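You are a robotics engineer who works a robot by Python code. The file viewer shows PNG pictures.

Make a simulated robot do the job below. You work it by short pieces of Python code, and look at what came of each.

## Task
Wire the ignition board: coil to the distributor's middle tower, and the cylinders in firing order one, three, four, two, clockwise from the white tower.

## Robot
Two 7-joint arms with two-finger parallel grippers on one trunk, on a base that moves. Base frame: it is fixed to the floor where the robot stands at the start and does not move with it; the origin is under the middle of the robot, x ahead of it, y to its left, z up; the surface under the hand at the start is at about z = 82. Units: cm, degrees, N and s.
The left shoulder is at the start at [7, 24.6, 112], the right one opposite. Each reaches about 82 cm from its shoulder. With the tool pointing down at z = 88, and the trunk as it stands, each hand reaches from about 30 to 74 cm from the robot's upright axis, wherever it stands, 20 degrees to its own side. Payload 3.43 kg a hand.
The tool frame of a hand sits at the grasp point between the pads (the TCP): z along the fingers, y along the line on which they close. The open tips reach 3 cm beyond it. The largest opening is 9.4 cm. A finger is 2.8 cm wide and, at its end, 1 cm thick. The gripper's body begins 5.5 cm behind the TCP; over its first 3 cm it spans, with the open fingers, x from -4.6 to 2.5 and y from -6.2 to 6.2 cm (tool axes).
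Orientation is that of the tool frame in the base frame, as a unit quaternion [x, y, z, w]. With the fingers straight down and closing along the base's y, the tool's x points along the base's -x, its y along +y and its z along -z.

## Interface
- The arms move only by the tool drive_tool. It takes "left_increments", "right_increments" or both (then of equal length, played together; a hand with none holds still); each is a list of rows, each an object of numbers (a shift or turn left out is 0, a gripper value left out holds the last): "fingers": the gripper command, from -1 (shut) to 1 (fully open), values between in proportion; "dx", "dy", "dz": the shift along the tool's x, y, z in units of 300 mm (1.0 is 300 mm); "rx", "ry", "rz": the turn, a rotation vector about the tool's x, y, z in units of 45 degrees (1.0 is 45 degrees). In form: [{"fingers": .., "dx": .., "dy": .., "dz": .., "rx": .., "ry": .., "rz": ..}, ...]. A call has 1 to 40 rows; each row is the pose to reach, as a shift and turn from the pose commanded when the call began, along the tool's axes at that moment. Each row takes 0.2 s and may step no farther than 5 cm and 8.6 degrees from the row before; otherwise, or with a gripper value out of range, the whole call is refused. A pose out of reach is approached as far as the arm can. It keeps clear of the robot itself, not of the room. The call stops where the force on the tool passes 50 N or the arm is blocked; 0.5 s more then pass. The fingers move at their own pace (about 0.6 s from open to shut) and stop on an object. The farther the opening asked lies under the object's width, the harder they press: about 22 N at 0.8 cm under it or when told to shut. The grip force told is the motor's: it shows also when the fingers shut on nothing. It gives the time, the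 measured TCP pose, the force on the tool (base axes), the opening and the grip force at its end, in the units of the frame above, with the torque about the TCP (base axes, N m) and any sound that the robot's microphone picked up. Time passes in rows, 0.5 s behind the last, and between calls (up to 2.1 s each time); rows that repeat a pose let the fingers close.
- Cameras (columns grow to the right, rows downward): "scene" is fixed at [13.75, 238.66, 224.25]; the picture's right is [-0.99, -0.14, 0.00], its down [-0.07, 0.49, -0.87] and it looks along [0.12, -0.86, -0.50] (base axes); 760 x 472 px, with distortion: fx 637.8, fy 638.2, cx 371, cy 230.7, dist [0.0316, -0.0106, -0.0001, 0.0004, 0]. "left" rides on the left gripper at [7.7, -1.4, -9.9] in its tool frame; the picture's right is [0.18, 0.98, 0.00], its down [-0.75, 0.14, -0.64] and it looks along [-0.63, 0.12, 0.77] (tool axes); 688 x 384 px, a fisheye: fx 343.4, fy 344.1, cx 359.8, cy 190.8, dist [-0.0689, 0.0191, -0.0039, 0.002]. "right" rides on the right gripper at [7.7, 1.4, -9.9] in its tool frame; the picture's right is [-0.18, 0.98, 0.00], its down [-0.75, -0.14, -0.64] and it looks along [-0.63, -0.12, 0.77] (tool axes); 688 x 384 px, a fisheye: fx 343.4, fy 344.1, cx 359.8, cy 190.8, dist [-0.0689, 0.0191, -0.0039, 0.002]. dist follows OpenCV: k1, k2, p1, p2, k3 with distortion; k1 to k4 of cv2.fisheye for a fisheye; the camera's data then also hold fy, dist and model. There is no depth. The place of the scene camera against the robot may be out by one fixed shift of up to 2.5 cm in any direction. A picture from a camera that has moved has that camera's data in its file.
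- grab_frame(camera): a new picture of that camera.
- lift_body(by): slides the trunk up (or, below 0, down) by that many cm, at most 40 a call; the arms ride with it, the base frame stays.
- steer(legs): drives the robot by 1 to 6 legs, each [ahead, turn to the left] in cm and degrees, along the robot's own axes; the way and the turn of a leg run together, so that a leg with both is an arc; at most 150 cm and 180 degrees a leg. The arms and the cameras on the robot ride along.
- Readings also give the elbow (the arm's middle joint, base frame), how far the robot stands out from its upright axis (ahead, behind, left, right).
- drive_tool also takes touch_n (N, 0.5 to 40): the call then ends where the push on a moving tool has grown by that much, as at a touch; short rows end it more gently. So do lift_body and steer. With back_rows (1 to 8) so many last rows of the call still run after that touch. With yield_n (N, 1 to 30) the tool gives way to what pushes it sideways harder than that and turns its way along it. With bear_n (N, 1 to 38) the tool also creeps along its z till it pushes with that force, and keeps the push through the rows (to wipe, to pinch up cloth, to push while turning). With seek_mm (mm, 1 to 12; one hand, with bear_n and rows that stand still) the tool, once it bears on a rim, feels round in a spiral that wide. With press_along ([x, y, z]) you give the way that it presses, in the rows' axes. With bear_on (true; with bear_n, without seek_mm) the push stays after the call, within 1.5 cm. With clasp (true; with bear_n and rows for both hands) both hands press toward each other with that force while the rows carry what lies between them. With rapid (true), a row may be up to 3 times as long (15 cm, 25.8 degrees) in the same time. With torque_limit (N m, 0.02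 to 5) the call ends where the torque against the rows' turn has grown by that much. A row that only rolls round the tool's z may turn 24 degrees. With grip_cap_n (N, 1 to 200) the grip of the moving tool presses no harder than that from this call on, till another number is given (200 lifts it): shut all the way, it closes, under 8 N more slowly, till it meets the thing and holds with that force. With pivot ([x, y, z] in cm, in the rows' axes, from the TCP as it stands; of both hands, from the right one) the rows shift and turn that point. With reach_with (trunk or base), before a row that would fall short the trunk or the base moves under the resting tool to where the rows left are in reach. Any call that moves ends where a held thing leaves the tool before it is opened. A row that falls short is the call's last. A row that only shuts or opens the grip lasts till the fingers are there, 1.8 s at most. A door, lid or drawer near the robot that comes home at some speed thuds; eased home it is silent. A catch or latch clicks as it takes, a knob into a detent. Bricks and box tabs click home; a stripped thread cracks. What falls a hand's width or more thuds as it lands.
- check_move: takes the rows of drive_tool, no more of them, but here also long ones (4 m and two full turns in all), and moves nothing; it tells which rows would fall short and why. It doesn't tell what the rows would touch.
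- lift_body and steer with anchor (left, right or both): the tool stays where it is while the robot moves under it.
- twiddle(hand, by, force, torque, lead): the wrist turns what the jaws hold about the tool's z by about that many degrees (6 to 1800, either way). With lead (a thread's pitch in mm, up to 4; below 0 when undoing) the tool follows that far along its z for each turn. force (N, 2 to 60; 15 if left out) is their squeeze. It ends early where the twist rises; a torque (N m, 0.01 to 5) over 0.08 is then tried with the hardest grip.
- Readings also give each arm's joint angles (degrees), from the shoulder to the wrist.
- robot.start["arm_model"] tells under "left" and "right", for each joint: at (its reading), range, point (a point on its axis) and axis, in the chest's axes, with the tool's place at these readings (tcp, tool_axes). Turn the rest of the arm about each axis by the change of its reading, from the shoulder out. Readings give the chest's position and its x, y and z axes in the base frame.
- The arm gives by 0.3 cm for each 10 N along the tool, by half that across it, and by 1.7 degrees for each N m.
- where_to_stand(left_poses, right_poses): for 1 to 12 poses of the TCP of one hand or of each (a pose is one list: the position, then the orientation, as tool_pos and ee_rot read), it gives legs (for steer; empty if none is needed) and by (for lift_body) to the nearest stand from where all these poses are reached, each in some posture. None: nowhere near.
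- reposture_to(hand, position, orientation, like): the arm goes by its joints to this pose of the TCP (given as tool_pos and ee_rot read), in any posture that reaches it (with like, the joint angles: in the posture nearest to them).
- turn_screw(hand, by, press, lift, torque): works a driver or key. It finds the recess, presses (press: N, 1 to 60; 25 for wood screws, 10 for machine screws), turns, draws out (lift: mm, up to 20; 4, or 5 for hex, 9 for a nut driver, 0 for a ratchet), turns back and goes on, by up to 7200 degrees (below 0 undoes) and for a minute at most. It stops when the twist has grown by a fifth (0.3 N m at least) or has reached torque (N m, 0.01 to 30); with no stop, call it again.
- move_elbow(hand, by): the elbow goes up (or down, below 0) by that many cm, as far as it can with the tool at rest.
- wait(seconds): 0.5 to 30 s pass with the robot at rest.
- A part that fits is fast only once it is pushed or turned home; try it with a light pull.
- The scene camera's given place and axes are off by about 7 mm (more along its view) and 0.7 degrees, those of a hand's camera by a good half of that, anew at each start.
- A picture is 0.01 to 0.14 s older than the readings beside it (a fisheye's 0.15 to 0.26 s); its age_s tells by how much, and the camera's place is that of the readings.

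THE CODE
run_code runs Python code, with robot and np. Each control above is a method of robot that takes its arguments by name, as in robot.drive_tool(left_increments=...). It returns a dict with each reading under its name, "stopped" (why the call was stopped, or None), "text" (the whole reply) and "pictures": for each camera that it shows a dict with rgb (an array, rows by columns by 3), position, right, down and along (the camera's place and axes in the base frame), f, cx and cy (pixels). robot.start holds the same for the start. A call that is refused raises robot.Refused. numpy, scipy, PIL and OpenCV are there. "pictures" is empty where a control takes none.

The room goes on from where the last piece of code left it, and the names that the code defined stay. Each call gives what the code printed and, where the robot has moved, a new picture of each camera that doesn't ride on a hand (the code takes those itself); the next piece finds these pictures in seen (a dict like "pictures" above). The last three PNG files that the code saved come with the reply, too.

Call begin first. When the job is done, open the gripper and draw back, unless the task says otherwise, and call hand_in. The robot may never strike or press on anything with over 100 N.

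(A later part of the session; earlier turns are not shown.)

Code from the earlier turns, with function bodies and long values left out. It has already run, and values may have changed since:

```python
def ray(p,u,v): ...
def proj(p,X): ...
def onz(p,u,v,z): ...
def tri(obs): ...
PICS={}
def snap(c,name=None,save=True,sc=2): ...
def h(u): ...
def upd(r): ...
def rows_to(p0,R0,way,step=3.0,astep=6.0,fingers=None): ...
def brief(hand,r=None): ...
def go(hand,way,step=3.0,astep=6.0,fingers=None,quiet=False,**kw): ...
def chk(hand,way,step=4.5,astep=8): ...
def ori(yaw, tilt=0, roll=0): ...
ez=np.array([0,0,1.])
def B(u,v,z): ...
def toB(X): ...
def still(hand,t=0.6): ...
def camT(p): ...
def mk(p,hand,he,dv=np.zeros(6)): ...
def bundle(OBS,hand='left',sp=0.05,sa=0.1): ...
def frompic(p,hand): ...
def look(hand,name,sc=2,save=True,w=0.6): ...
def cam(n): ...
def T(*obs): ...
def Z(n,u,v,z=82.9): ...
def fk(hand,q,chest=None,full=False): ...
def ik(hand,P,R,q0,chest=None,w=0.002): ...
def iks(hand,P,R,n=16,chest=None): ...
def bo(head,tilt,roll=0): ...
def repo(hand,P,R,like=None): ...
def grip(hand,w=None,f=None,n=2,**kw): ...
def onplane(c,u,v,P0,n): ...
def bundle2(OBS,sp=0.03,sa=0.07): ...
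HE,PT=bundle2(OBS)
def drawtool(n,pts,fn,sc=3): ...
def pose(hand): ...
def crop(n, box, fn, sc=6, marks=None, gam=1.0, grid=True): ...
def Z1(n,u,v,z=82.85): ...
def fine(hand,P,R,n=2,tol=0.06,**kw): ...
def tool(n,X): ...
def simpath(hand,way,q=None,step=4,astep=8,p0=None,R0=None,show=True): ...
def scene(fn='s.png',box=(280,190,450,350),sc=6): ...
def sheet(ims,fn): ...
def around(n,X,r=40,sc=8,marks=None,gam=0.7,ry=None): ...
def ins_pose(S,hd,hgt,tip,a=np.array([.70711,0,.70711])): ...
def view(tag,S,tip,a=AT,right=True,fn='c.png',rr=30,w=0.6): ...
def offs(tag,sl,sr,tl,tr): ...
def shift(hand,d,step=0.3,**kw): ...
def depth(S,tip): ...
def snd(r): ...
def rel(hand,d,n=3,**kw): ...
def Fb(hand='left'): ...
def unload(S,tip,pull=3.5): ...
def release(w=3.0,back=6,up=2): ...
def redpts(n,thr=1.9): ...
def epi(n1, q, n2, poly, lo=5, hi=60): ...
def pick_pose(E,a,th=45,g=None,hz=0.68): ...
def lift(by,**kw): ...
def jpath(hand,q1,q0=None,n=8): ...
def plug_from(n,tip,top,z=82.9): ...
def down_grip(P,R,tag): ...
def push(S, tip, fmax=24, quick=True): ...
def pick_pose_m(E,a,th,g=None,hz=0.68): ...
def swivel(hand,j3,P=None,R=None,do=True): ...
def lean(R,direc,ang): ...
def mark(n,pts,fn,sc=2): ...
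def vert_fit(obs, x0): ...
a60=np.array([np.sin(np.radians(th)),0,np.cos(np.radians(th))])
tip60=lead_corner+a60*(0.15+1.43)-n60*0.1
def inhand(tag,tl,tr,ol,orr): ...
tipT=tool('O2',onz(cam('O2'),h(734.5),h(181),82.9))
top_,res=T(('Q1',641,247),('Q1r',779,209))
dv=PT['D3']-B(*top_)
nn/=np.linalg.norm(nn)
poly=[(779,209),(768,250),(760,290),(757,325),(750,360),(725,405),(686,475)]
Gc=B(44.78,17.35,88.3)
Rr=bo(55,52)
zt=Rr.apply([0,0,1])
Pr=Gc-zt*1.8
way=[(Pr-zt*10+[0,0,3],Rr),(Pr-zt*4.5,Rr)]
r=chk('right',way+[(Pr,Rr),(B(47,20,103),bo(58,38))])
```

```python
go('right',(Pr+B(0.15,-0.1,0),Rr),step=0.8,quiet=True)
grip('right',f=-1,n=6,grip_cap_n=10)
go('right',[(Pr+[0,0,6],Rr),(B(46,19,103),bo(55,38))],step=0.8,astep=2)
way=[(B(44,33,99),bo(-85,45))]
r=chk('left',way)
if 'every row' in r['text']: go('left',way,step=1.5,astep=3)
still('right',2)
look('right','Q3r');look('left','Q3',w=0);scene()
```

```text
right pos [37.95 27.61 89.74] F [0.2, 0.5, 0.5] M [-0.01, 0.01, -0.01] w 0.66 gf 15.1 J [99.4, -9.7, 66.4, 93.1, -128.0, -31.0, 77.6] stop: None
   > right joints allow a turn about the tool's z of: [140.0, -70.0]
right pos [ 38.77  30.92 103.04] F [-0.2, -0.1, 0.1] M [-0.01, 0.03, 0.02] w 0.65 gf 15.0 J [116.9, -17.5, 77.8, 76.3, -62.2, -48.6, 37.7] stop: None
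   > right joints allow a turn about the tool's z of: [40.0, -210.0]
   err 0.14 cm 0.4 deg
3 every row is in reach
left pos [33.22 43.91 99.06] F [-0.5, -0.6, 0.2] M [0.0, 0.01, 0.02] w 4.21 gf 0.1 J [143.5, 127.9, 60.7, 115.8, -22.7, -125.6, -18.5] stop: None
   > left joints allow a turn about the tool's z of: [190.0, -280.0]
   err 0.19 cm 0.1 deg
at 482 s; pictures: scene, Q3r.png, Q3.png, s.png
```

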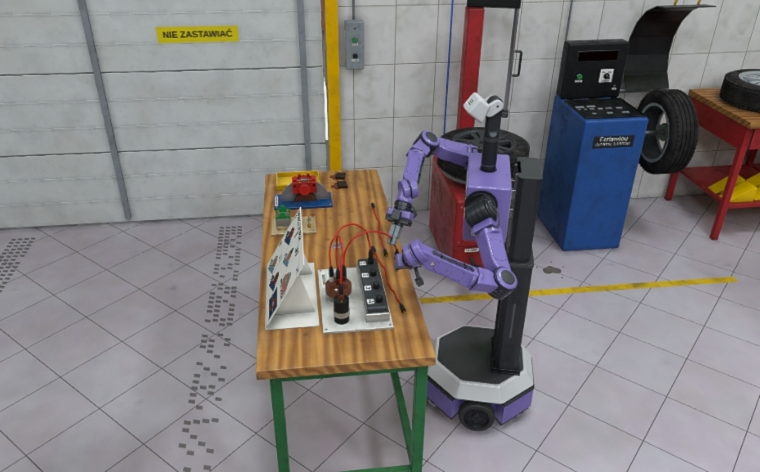

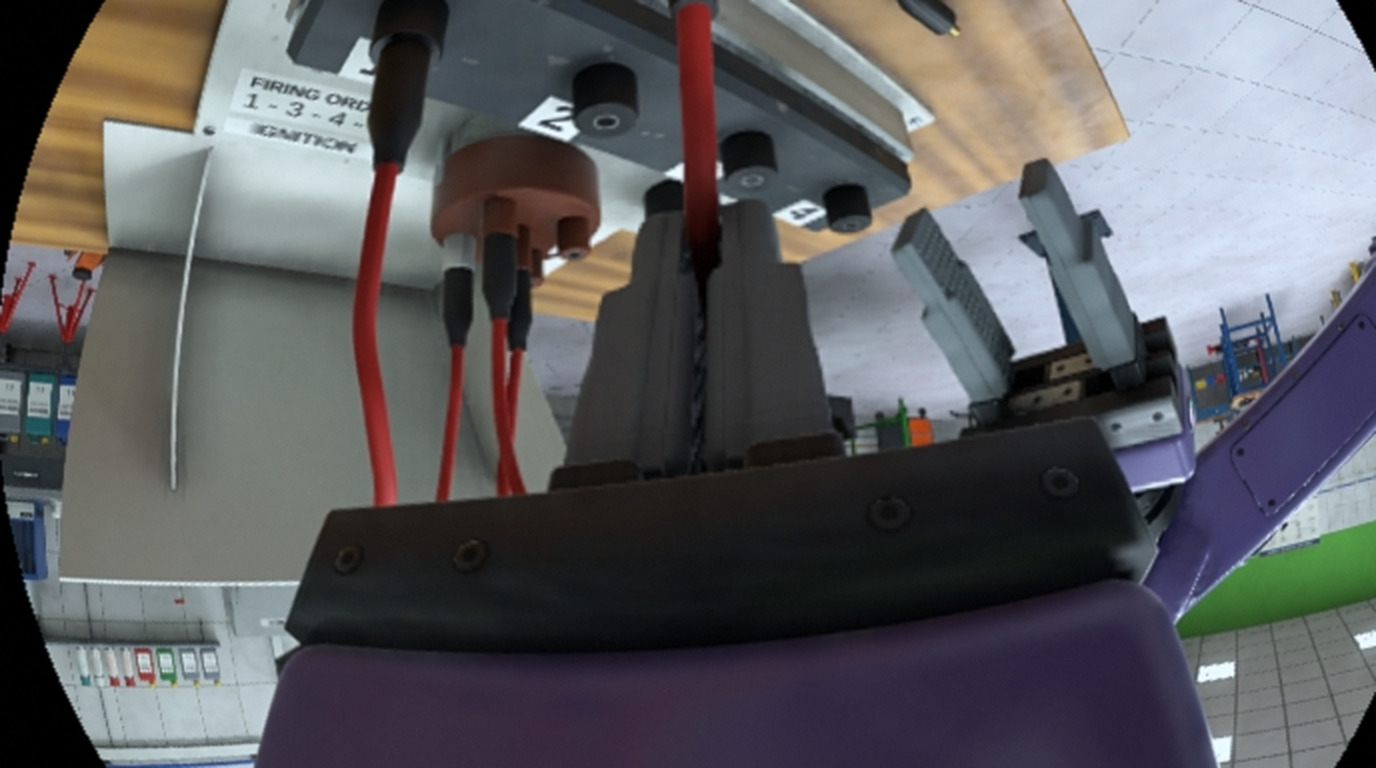

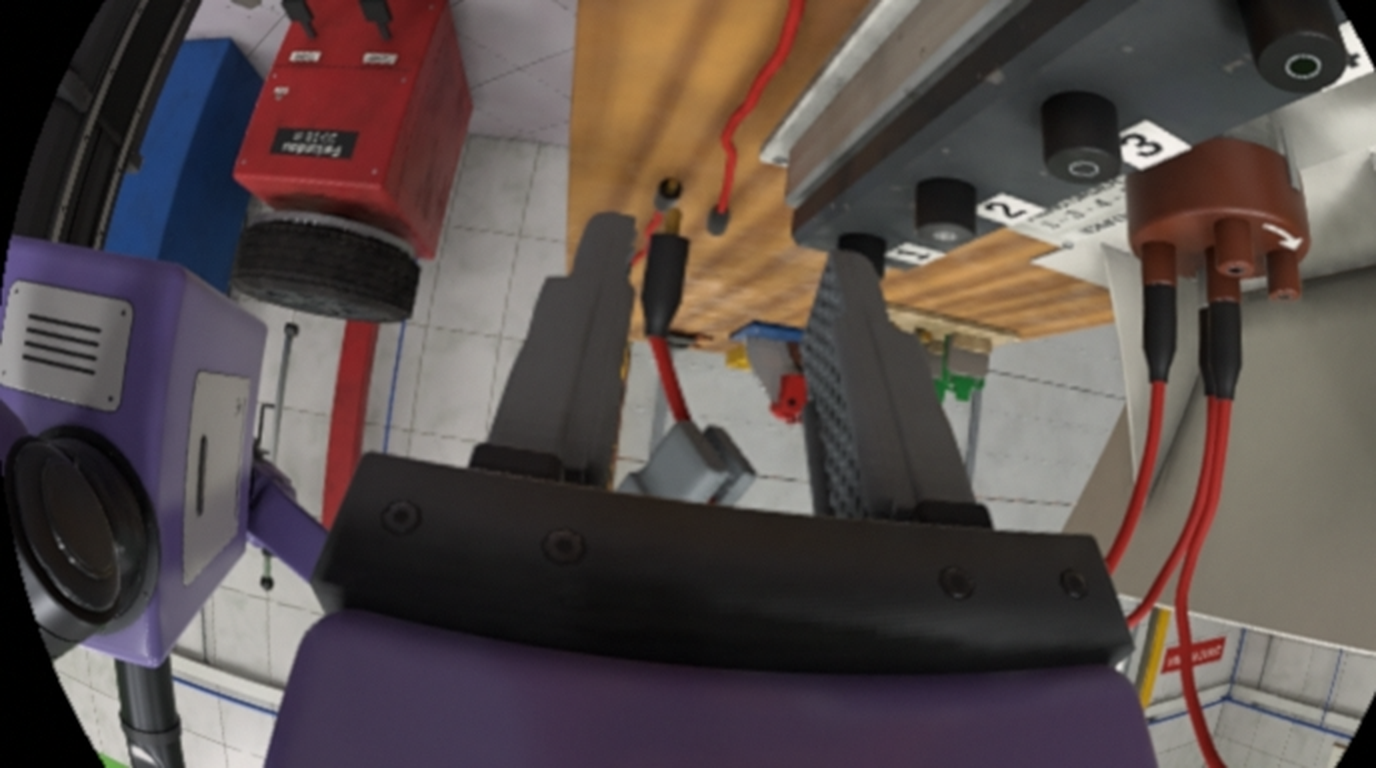

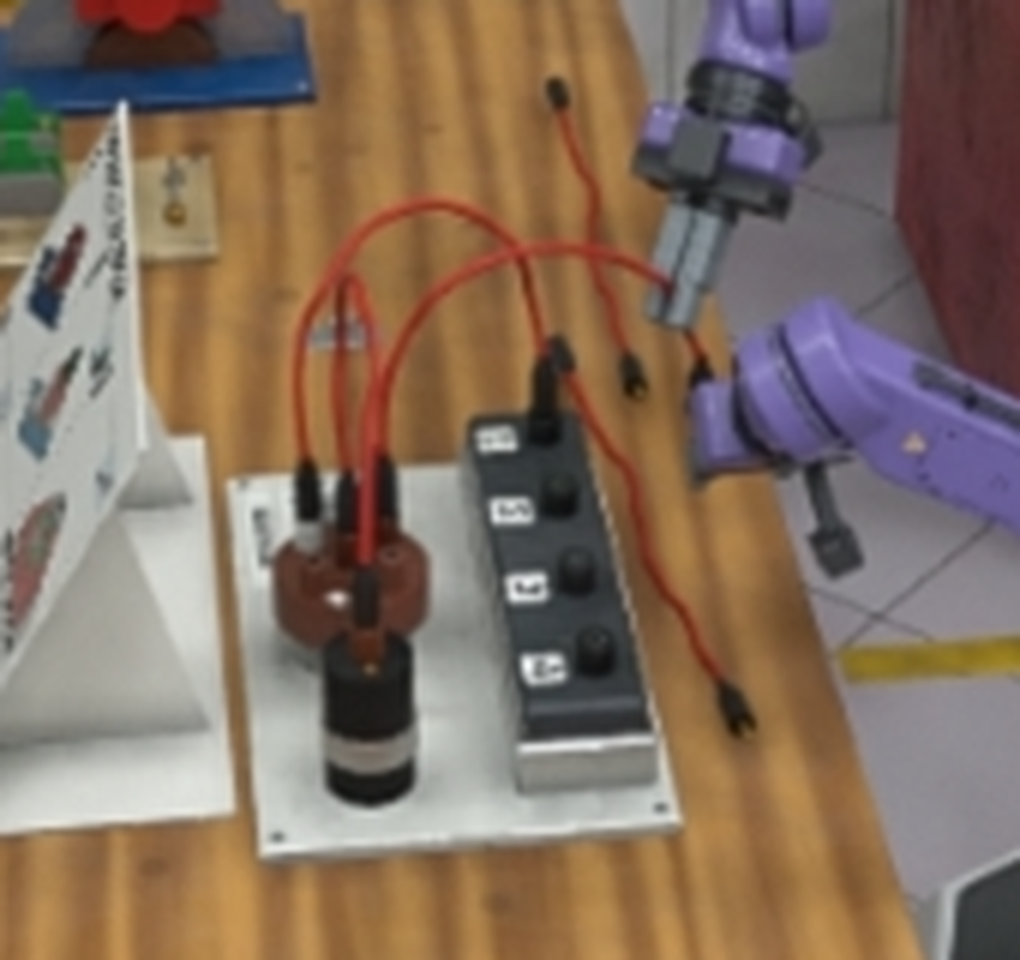

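```python
way=[(B(47,19.5,103),bo(30,40))]
r=chk('right',way)
if 'every row' in r['text']: go('right',way,step=0.8,astep=2)
still('right',2)
look('right','Q4r');look('left','Q4',w=0)
```

```text
4 every row is in reach
right pos [ 39.98  31.71 103.25] F [-0.7, 0.7, -1.2] M [-0.02, 0.01, 0.02] w 0.65 gf 15.1 J [104.8, -22.5, 89.4, 73.0, -87.0, -74.5, 78.4] stop: None
   > right joints allow a turn about the tool's z of: [30.0, -250.0]
   err 0.20 cm 0.2 deg
at 489 s; pictures: scene, Q4r.png, Q4.png
```

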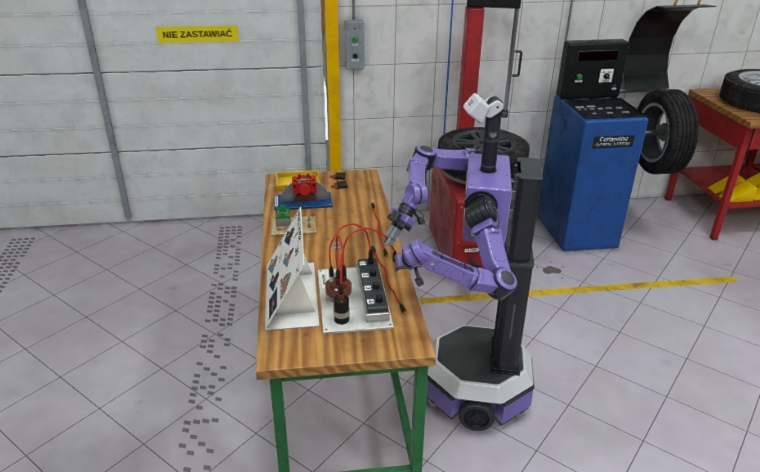

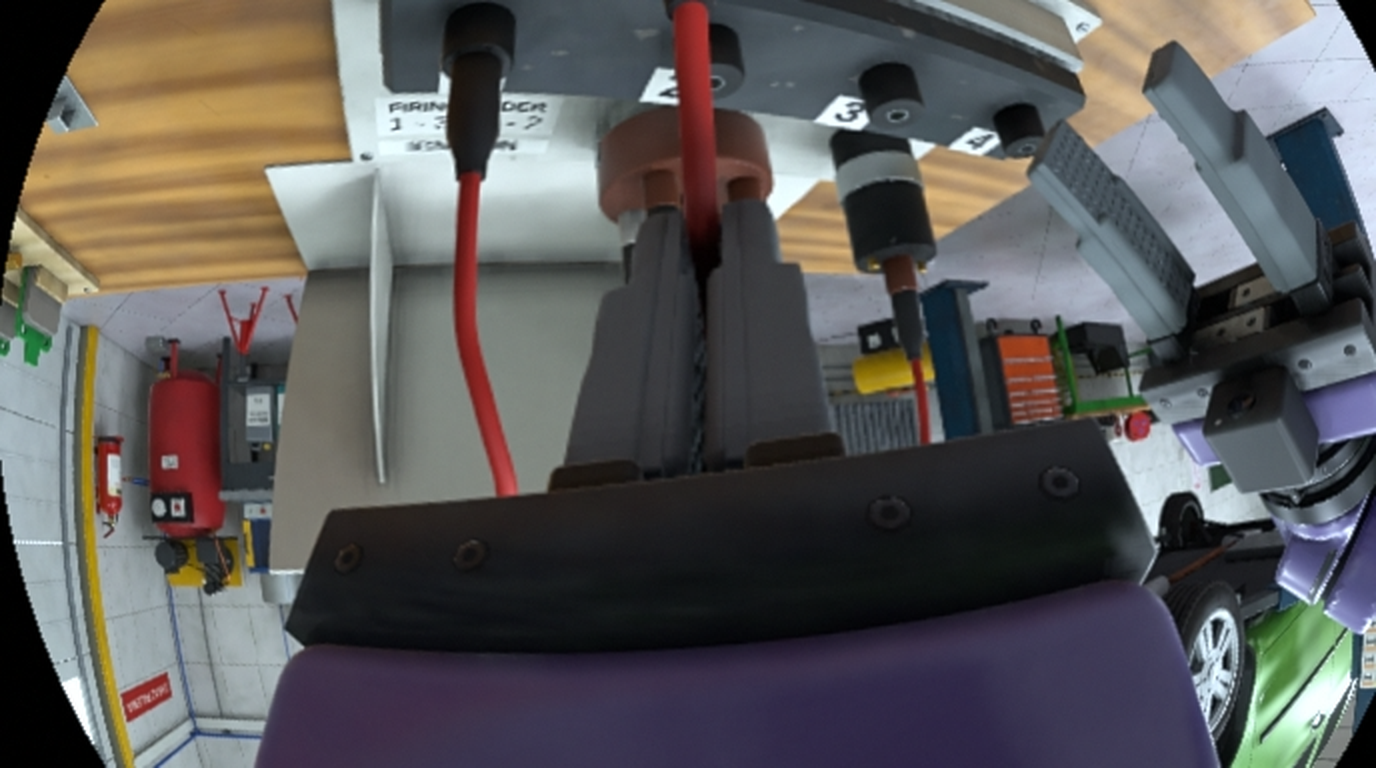

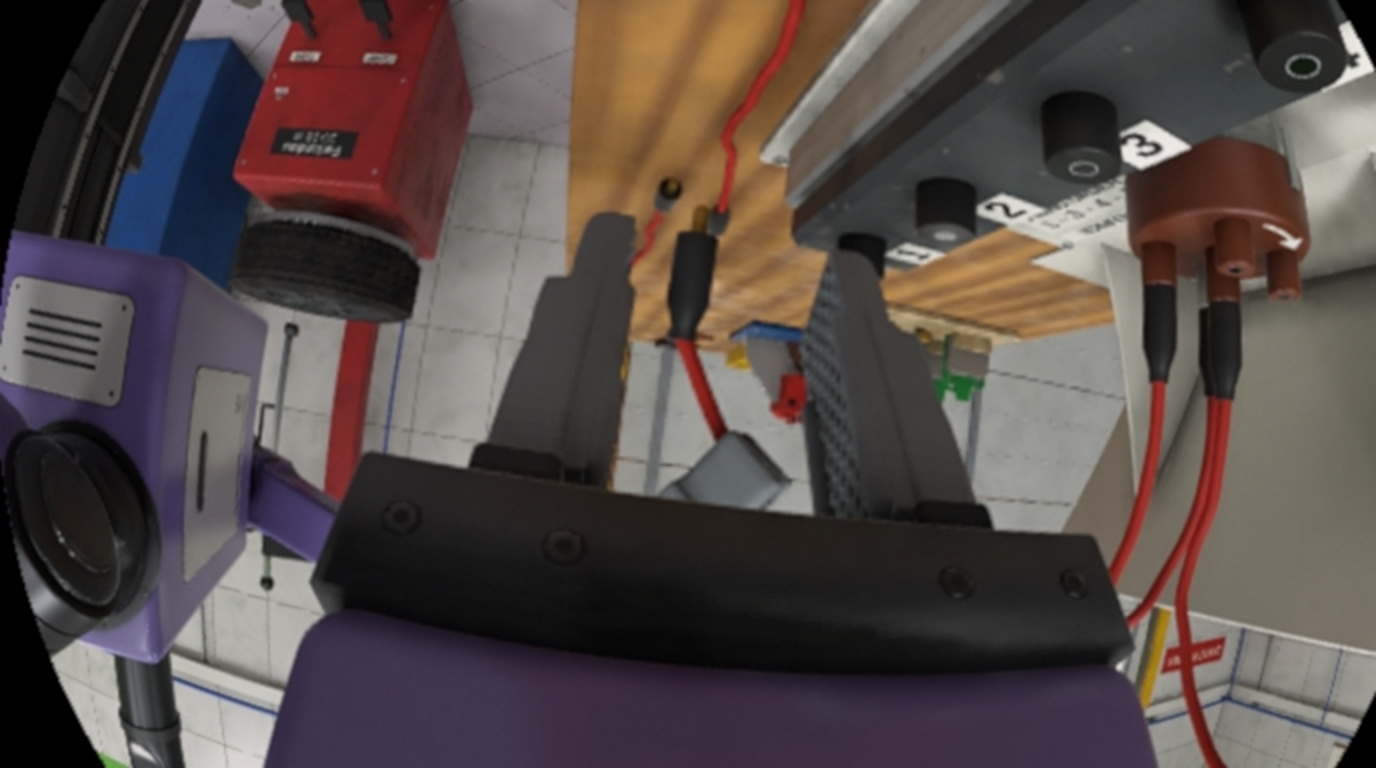

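```python
Xt=vert_fit([('Q4',0,703,206),('Q4',5.83,682,337),('Q4r',5.83,691,3)],B(45,19,91))
PL,RL=ins_pose(Xt,-78,0,tip60,a60);zt=RL.apply([0,0,1]);zh=zt*[1,1,0];zh/=np.linalg.norm(zh)
way=[(PL-zh*5,RL)]
r=chk('left',way+[(PL,RL)])
if 'every row' in r['text']:
    go('left',way,step=1.5,astep=3,quiet=True)
    go('left',(PL,RL),step=0.8,touch_n=3)
    look('left','Q5');look('right','Q5r',w=0)
    tp,tR=PICS['Q5']['tp'],PICS['Q5']['tR'];mark('Q5',[tp+tR.apply(tip60-k*a60) for k in (0,1.43,5.83)],'Q5.png')
```

```text
tip [45.14 19.   90.78] [-0.6 -1.6  0.   0.8 -0.2  0.4]
5 every row is in reach
left pos [37.21 32.65 95.17] F [0.7, 0.2, -0.2] M [0.01, -0.01, 0.04] w 4.21 gf 0.1 J [138.7, 132.2, 45.3, 128.6, -42.5, -84.1, -34.2] stop: None
   > left joints allow a turn about the tool's z of: [150.0, -300.0]
   err 0.05 cm 0.3 deg
at 494 s; pictures: scene, Q5r.png, Q5.png
```

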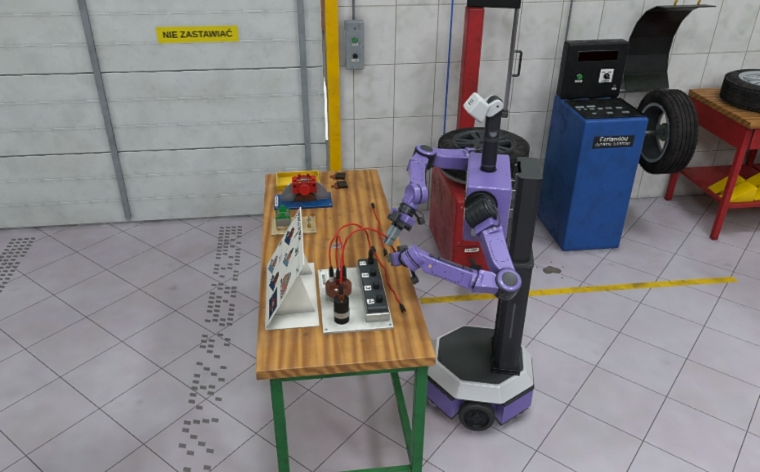

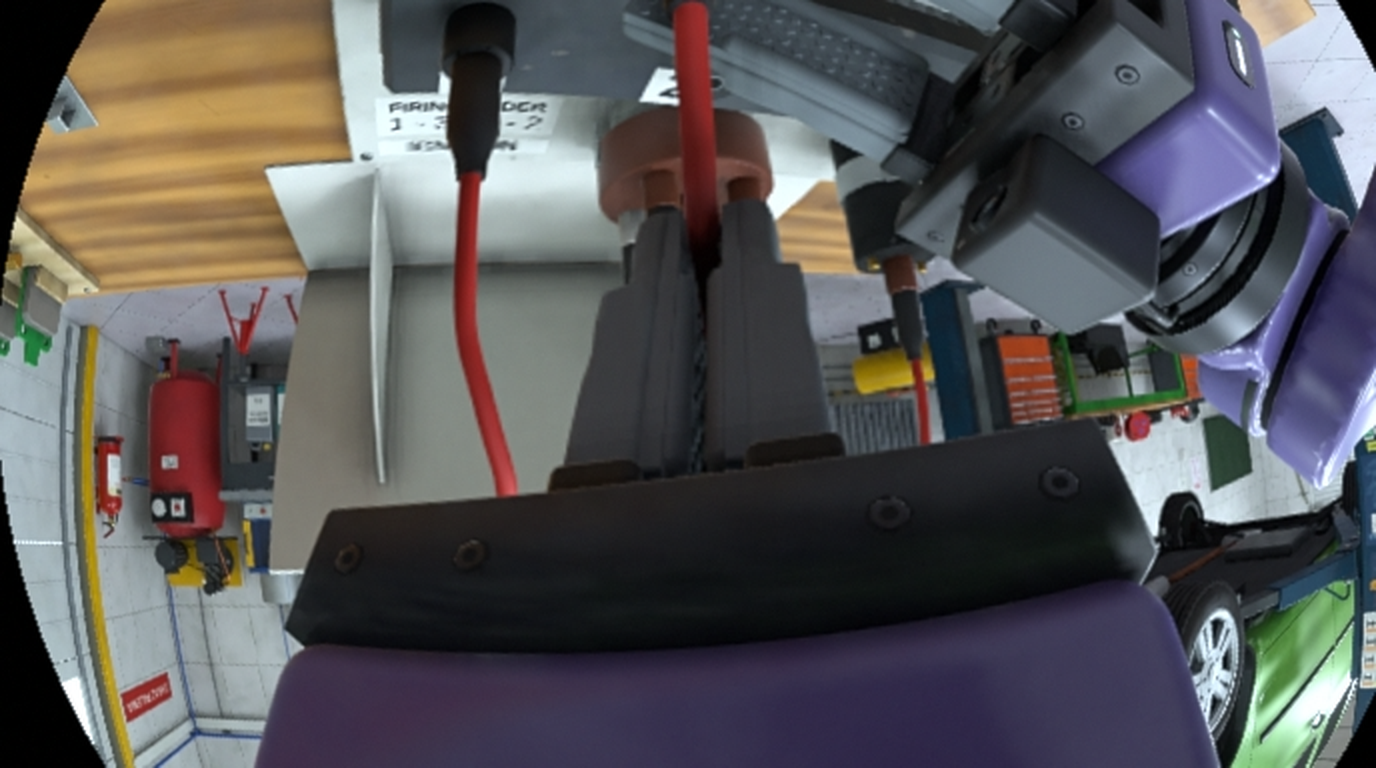

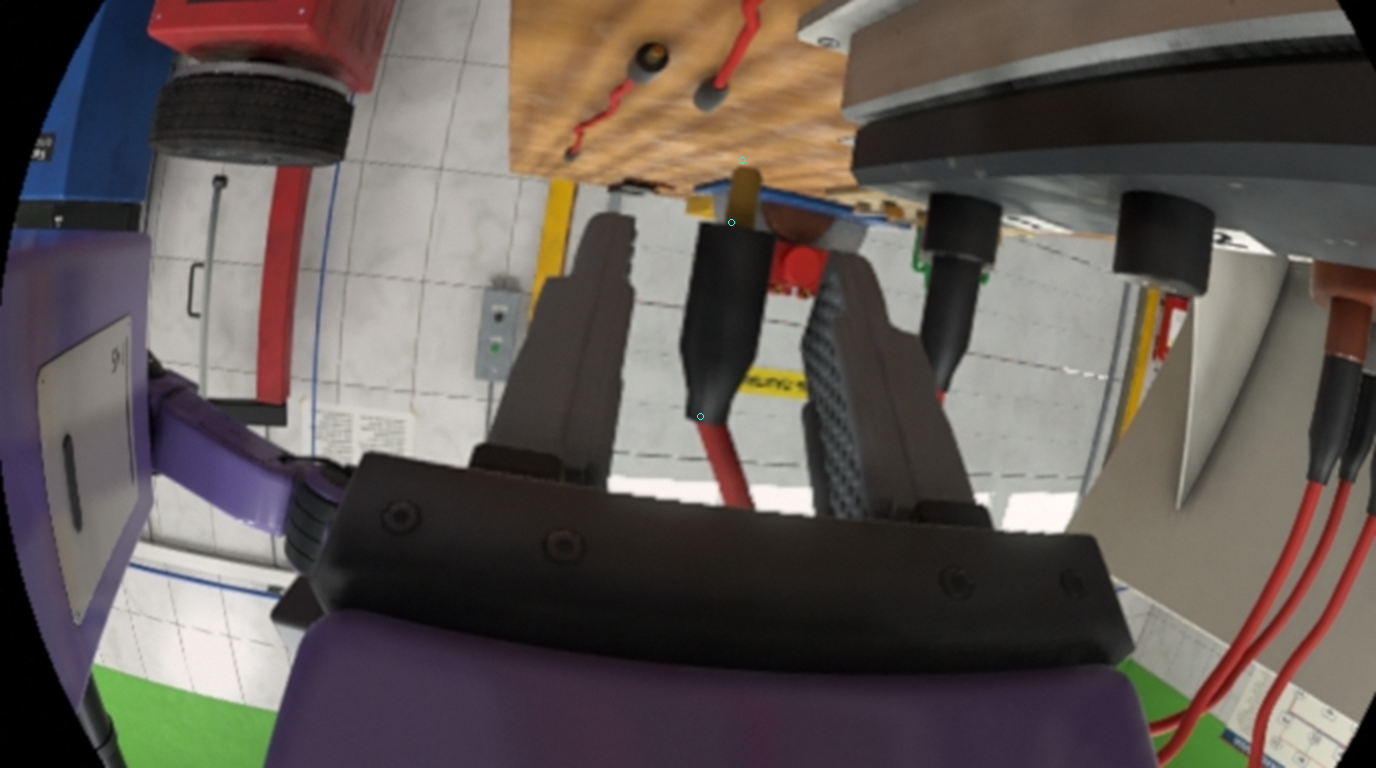

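```python
shift('left',zh*0.15+ez*0.2,quiet=True)
grip('left',f=-1,n=3)
grip('right',4,grip_cap_n=200)
p,r=pose('right');z=r.apply([0,0,1])
way=[(p-z*5,r),(B(44,6,106),bo(45,40)),(B(50,2,104),bo(72,42))]
rr=chk('right',way)
go('right',way,step=1.2,astep=3,fingers=4/4.7-1)
grip('right',f=1)
P,R=ins_pose(PT['P3'],-55,3,tip60,a60)
way=[(B(46,27,99),bo(-70,60)),(P+[0,0,0.6],R),(P,R)]
r=chk('left',way+[(P-[0,0,5],R)])
```

```text
left pos [37.16 32.49 95.26] F [-0.8, -0.6, -0.4] M [0.03, 0.03, -0.03] w 1.61 gf 21.9 J [138.7, 132.1, 45.3, 128.9, -42.6, -83.8, -34.0] stop: None
   > left joints allow a turn about the tool's z of: [150.0, -300.0]
right pos [ 39.99  31.73 103.2 ] F [-0.2, -0.5, 1.0] M [-0.02, 0.0, 0.01] w 4.06 gf 0.0 J [104.5, -22.6, 89.0, 73.0, -87.3, -74.1, 78.5] stop: None
   > right joints allow a turn about the tool's z of: [30.0, -250.0]
9 every row is in reach
right pos [ 47.5   15.62 104.08] F [1.1, -0.2, 0.3] M [0.01, 0.04, -0.02] w 4.06 gf 0.0 J [86.7, 12.0, 104.1, 88.0, -63.4, -73.2, 5.9] stop: None
   > right joints allow a turn about the tool's z of: [240.0, -180.0]
   err 0.02 cm 0.3 deg
right pos [ 47.55  15.72 104.03] F [-0.6, -0.6, -0.3] M [0.03, -0.02, 0.01] w 9.36 gf 0.0 J [86.7, 12.0, 104.1, 88.0, -63.4, -73.2, 5.9] stop: None
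   > right joints allow a turn about the tool's z of: [240.0, -180.0]
8 every row is in reach
at 503 s; pictures: scene
```

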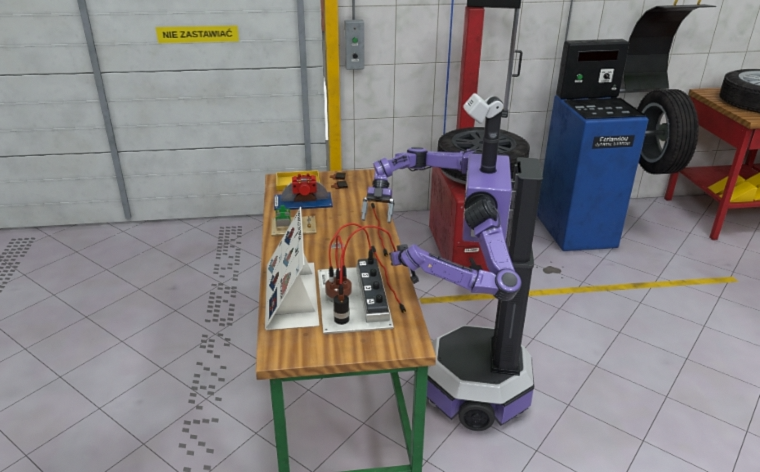

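```python
P,R=ins_pose(PT['P3'],-38,3,tip60,a60)
way=[(B(46,27,99),bo(-68,60)),(P+[0,0,0.6],R),(P,R)]
r=chk('left',way+[(P-[0,0,5],R)])
if 'every row' in r['text']:
    go('left',way,step=1,astep=3)
    go('right',(B(46,10,102),bo(78,42)),quiet=True)
    look('left','Q6');look('right','Q6r',w=0)
    tp,tR=PICS['Q6']['tp'],PICS['Q6']['tR'];m=[tp+tR.apply(tip60-k*a60) for k in (0,1.43,5.83)]+[PT['P3']]
    sheet([around('Q6',tp+tR.apply(tip60-1.5*a60),45,5,m,ry=100),around('Q6r',tp+tR.apply(tip60-1.5*a60),40,10,m,ry=50)],'c.png')
```

```text
9 every row is in reach
left pos [41.55 46.61 98.98] F [-0.3, 0.1, -0.7] M [0.01, 0.03, 0.0] w 1.58 gf 22.2 J [137.1, 136.0, 59.2, 125.3, -66.3, -69.1, -12.0] stop: None
   > left joints allow a turn about the tool's z of: [160.0, -300.0]
   err 0.21 cm 0.1 deg
at 509 s; pictures: scene, Q6.png, Q6r.png, c.png
```

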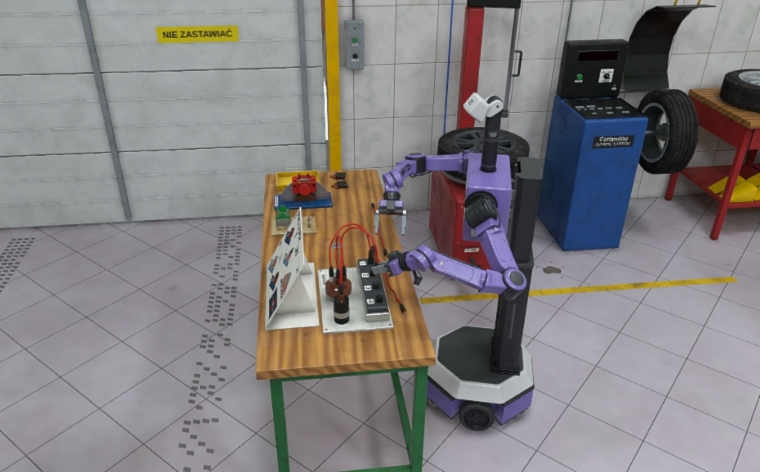

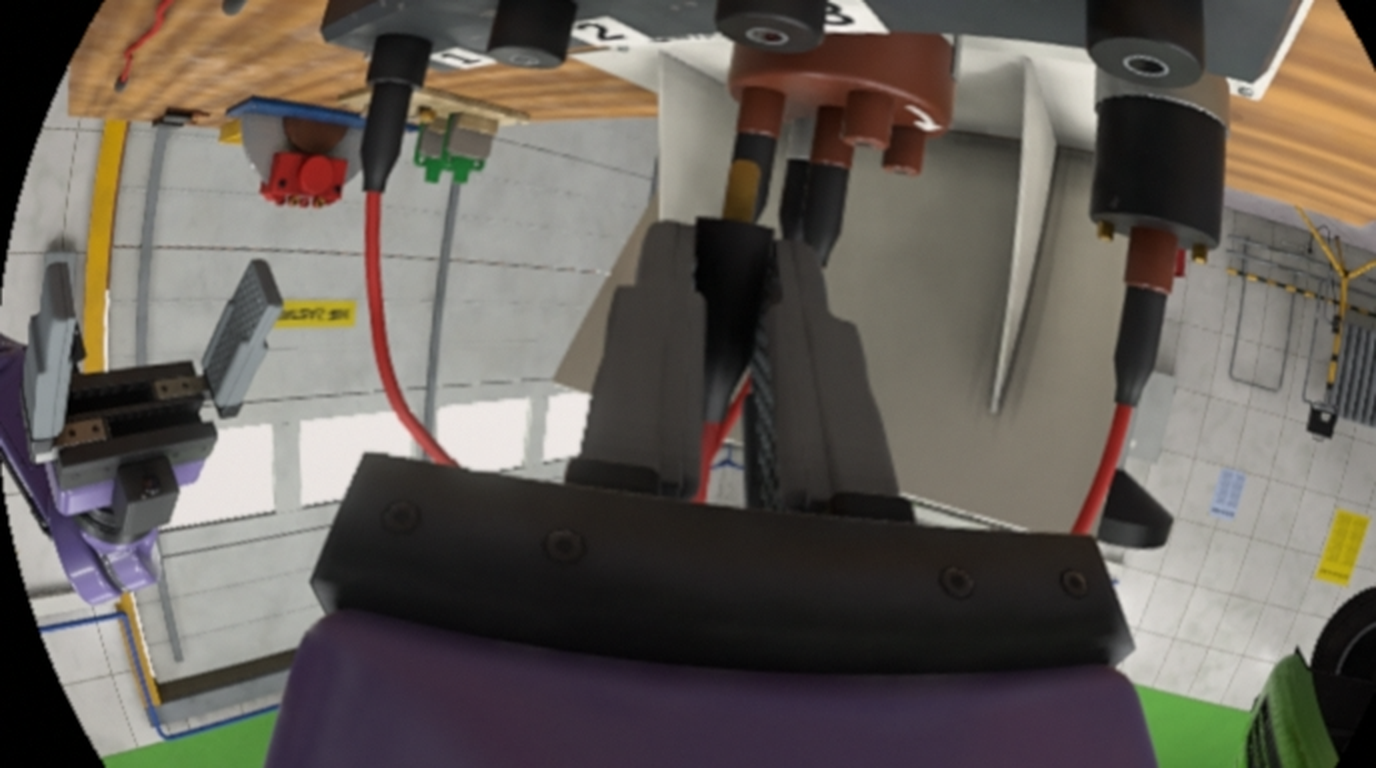

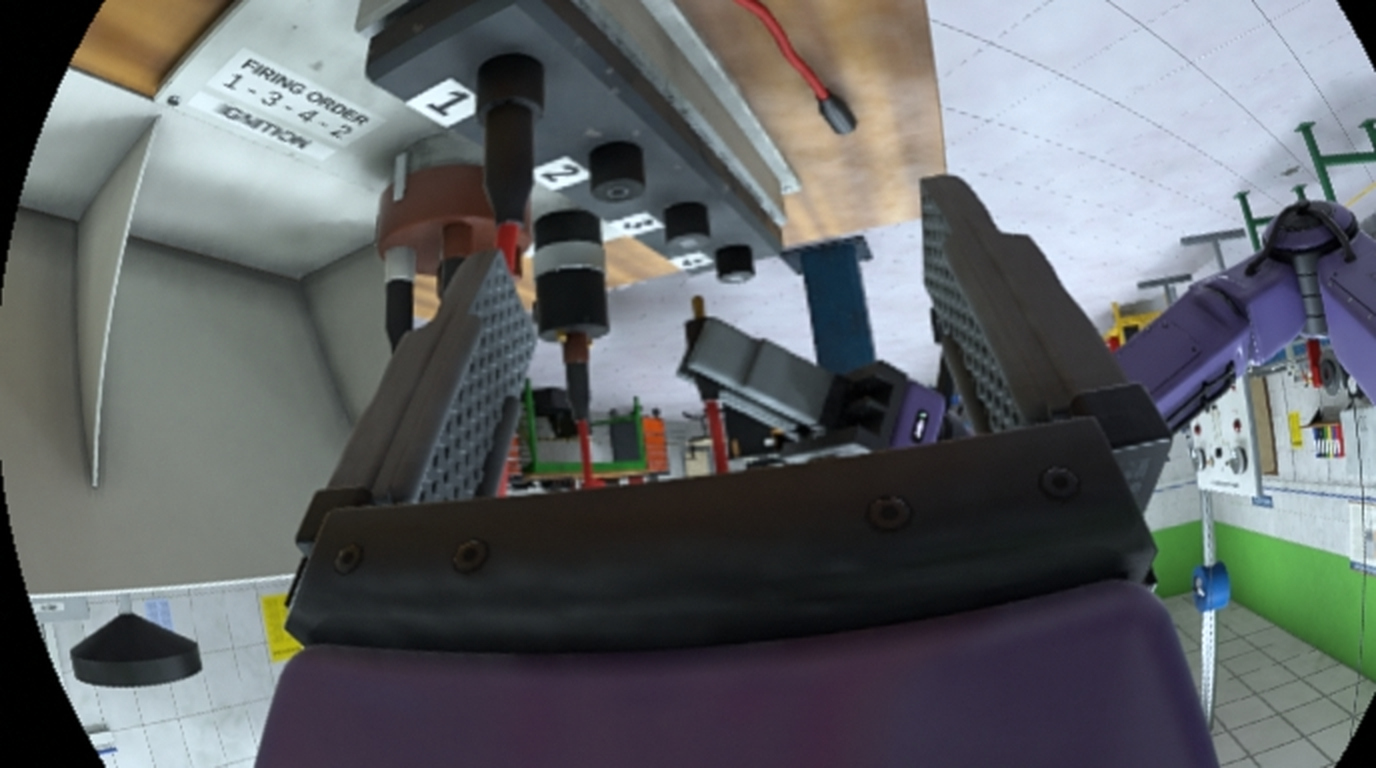

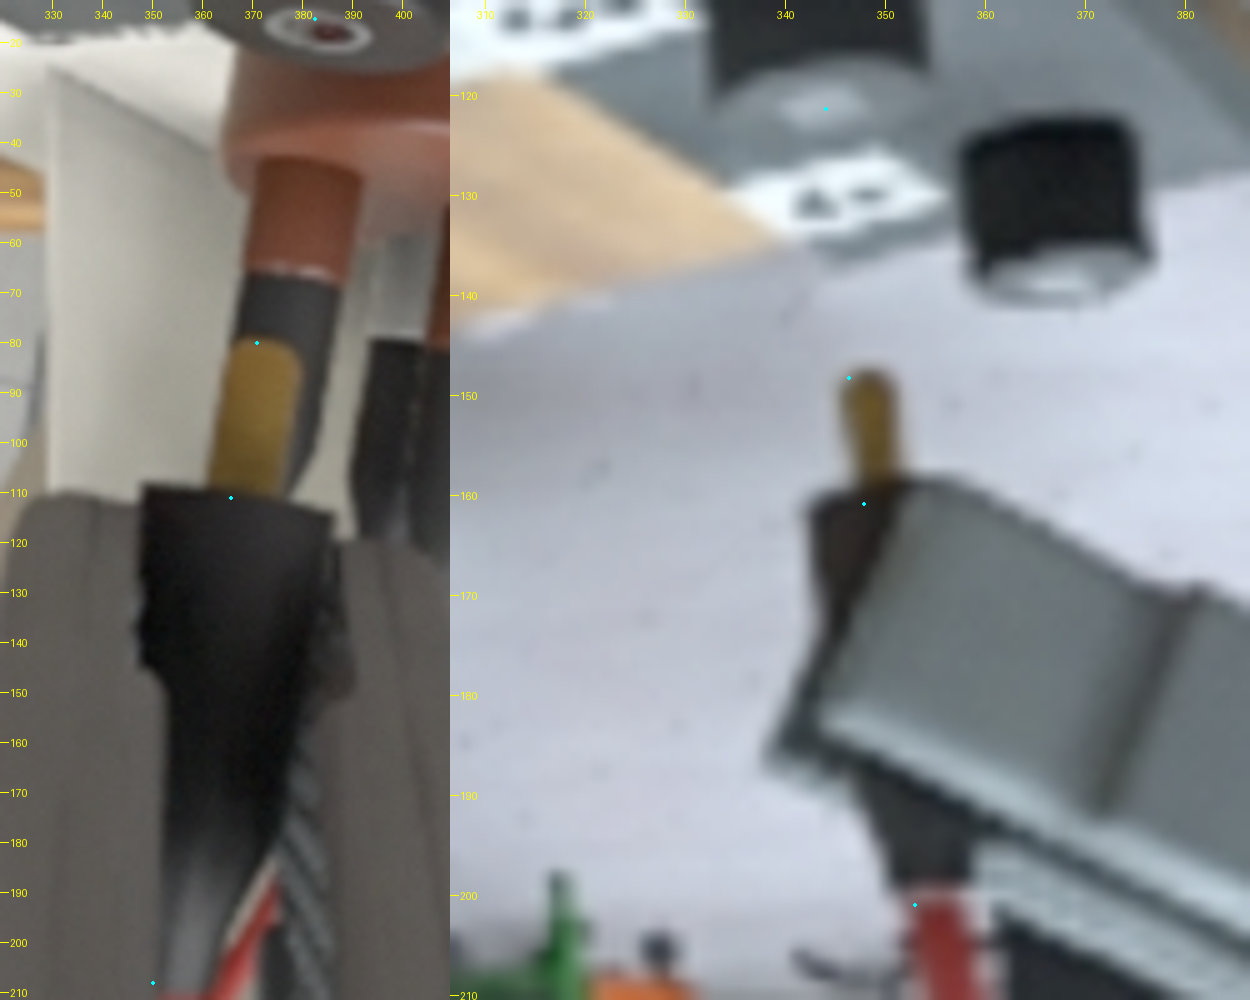

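```python
tipT,aT=inhand('Q6',(372.4,79.6),(348.2,147.6),(353,209),(354.8,199.4));aT=a60
P,R=ins_pose(PT['P3'],-38,0.7,tipT,aT)
go('left',(P,R),step=0.5,touch_n=4,quiet=True)
view('Q7',PT['P3'],tipT,aT,rr=24)
```

```text
tip [2.81 0.03 3.75] top [-2.15  0.1   0.83] L 5.76 a [ 0.86 -0.01  0.51] theta 59.5 [array([-0.2, -1. ]), array([-0. ,  0.4])] [array([ 0.1, -1.5]), array([0.2, 0.6])]
tip-socket (bench) [-0.    0.09  0.67] axis [ 0.  0. -1.] F [-0.43  0.33 -1.5 ] socket px [372.86  64.31] tip px [372.24  78.61]
at 511 s; pictures: scene, c.png
```

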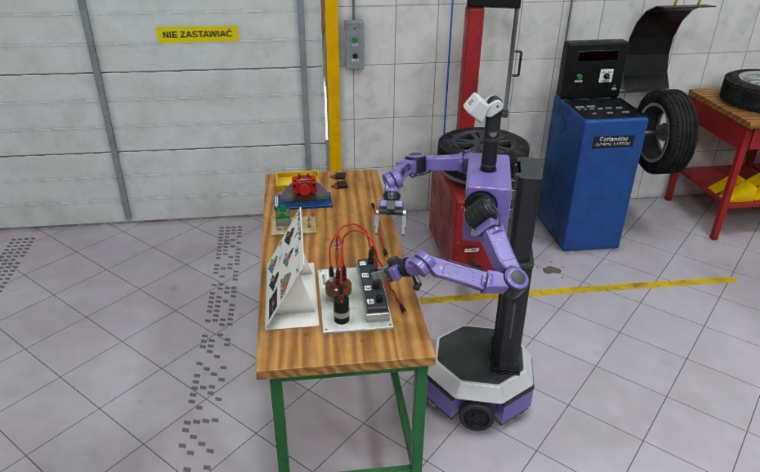

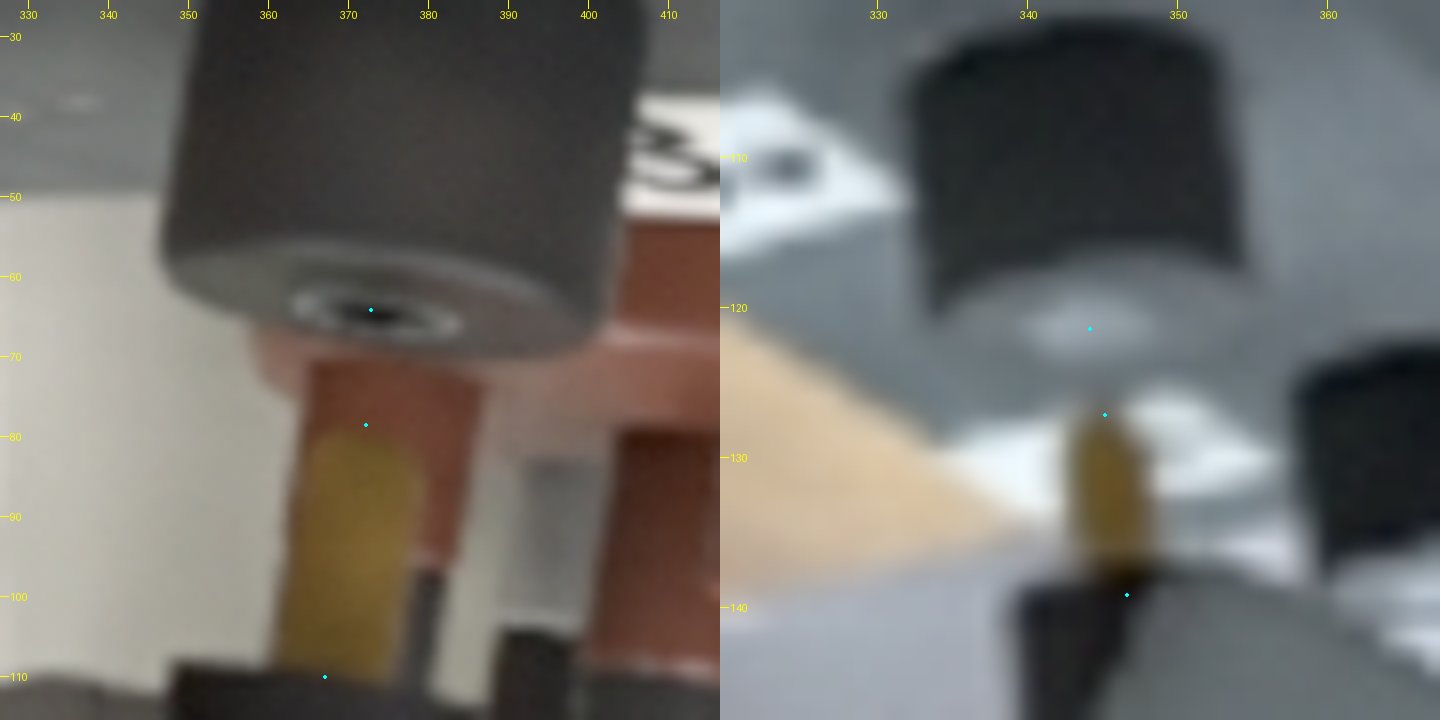

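```python
d=offs('Q7',(373.6,64.5),(344.1,121.1),(372.3,79.5),(344.7,126.3))
shift('left',[d[0],d[1],-0.3],quiet=True)
ok=push(PT['P3'],tipT);print(ok)
view('Q8',PT['P3'],tipT,aT,rr=24)
```

```text
socket [54.16 32.13 91.57] tip [54.18 32.16 92.23] socket-tip [-0.02 -0.03 -0.66] [array([-0.1, -0.6]), array([-0. ,  0.2])] [array([-0.3, -1.4]), array([-0.1,  0.6])]
left pos [41.41 46.59 94.86] F [1.3, 0.7, -0.1] M [-0.01, -0.03, 0.04] w 1.61 gf 21.6 J [130.4, 135.6, 56.1, 124.0, -67.6, -58.4, -20.9] stop: stopped in row 21 (left hand): the force on the tool changed by as much as was asked; the commanded pose now lies on the row's line, as far along as the tool got
   > left joints allow a turn about the tool's z of: [160.0, -300.0]
   > stopped in row 21 (left hand): the force on the tool changed by as much as was asked; the commanded pose now lies on the row's line, as far along as the tool got
   err 0.40 cm 0.6 deg
guard [-0.06  0.12 -1.01] [ 1.44  0.31 -0.1 ]
   [-0.06  0.02 -1.07] [-0.37  0.52  4.  ] []
   [-0.06 -0.01 -1.05] [ 2.05 -0.48  8.5 ] []
   [-0.07  0.06 -1.08] [ 3.28 -0.53 12.3 ] []
   [ 0.06 -0.03 -1.29] [0.26 1.28 9.7 ] ['heard: snap']
  home [-0.01  0.08 -1.42] [1.15 0.4  9.  ] []
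True
tip-socket (bench) [-0.01  0.09 -1.42] axis [ 0.01  0.   -1.  ] F [-0.56  0.58  9.5 ] socket px [365.58 109.8 ] tip px [372.24  78.61]
at 522 s; pictures: scene, c.png
```

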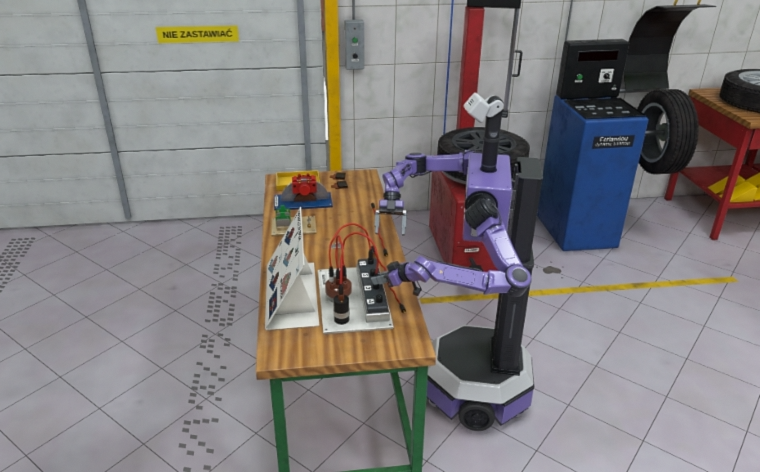

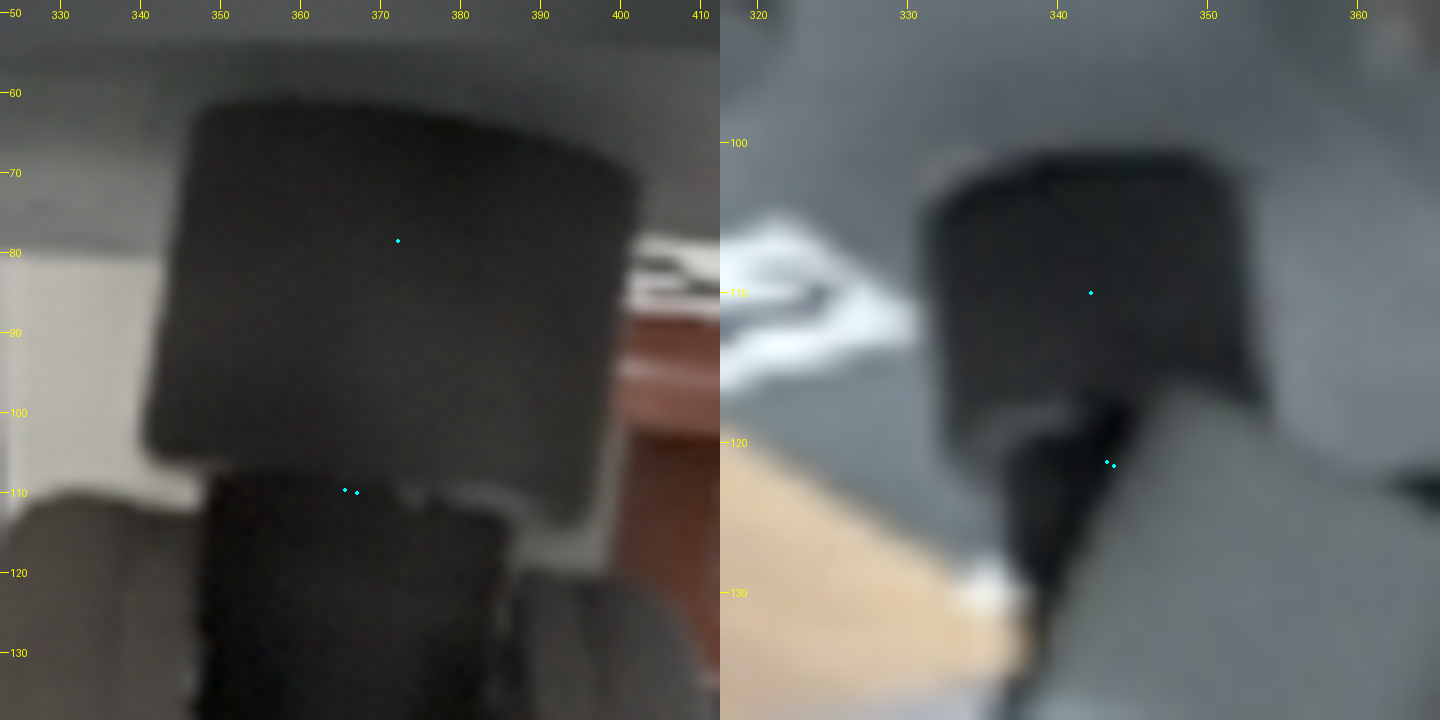

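```python
print(pose('left')); print(pose('right'))
print(tipT)
```

```text
(array([41.41, 46.54, 94.47]), Rotation.from_matrix(array([[-0.46,  0.37,  0.81],
                            [ 0.19,  0.93, -0.32],
                            [-0.87,  0.01, -0.49]])))
(array([ 41.18,  22.28, 102.31]), Rotation.from_matrix(array([[ 0.05, -1.  , -0.04],
                            [-0.75, -0.06,  0.66],
                            [-0.66, -0.  , -0.75]])))
[2.81 0.03 3.75]
at 522 s; pictures: none, as the robot has not moved
```

```python
r=rel('left',[0,0,-0.25]);print(depth(PT['P3'],tipT),Fb(),snd(r))
unload(PT['P3'],tipT)
p,R=pose('left');z=R.apply([0,0,1])
simpath('left',[(p-z*3,R),(p-z*6+[0,0,3],R)])
chk('left',[(p-z*3,R),(p-z*6+[0,0,3],R)])
scene()
```

```text
[ 0.    0.08 -1.46] [-0.52  1.81 15.2 ] []
   [-0.02  0.04 -1.58] [-3.42  0.77  3.4 ] []
   [ 0.01 -0.02 -1.41] [-2.4  -0.77 -5.1 ] []
pull [ 0.02 -0.01 -1.41] [-2.95 -1.23 -6.7 ]
rest [ 0.02 -0.02 -1.41] [-4.29 -1.16 -0.4 ] []
[50.66 34.79 96.01] [127. 139.  61. 126. -63. -63. -21.] maxerr 0.00 maxstep 6 elbow [ 5. 46. 99.]
[ 48.62  36.38 100.53] [125. 140.  72. 127. -55. -70. -17.] maxerr 0.00 maxstep 5 elbow [ 4. 46. 99.]
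3 every row is in reach
at 526 s; pictures: scene, s.png
```

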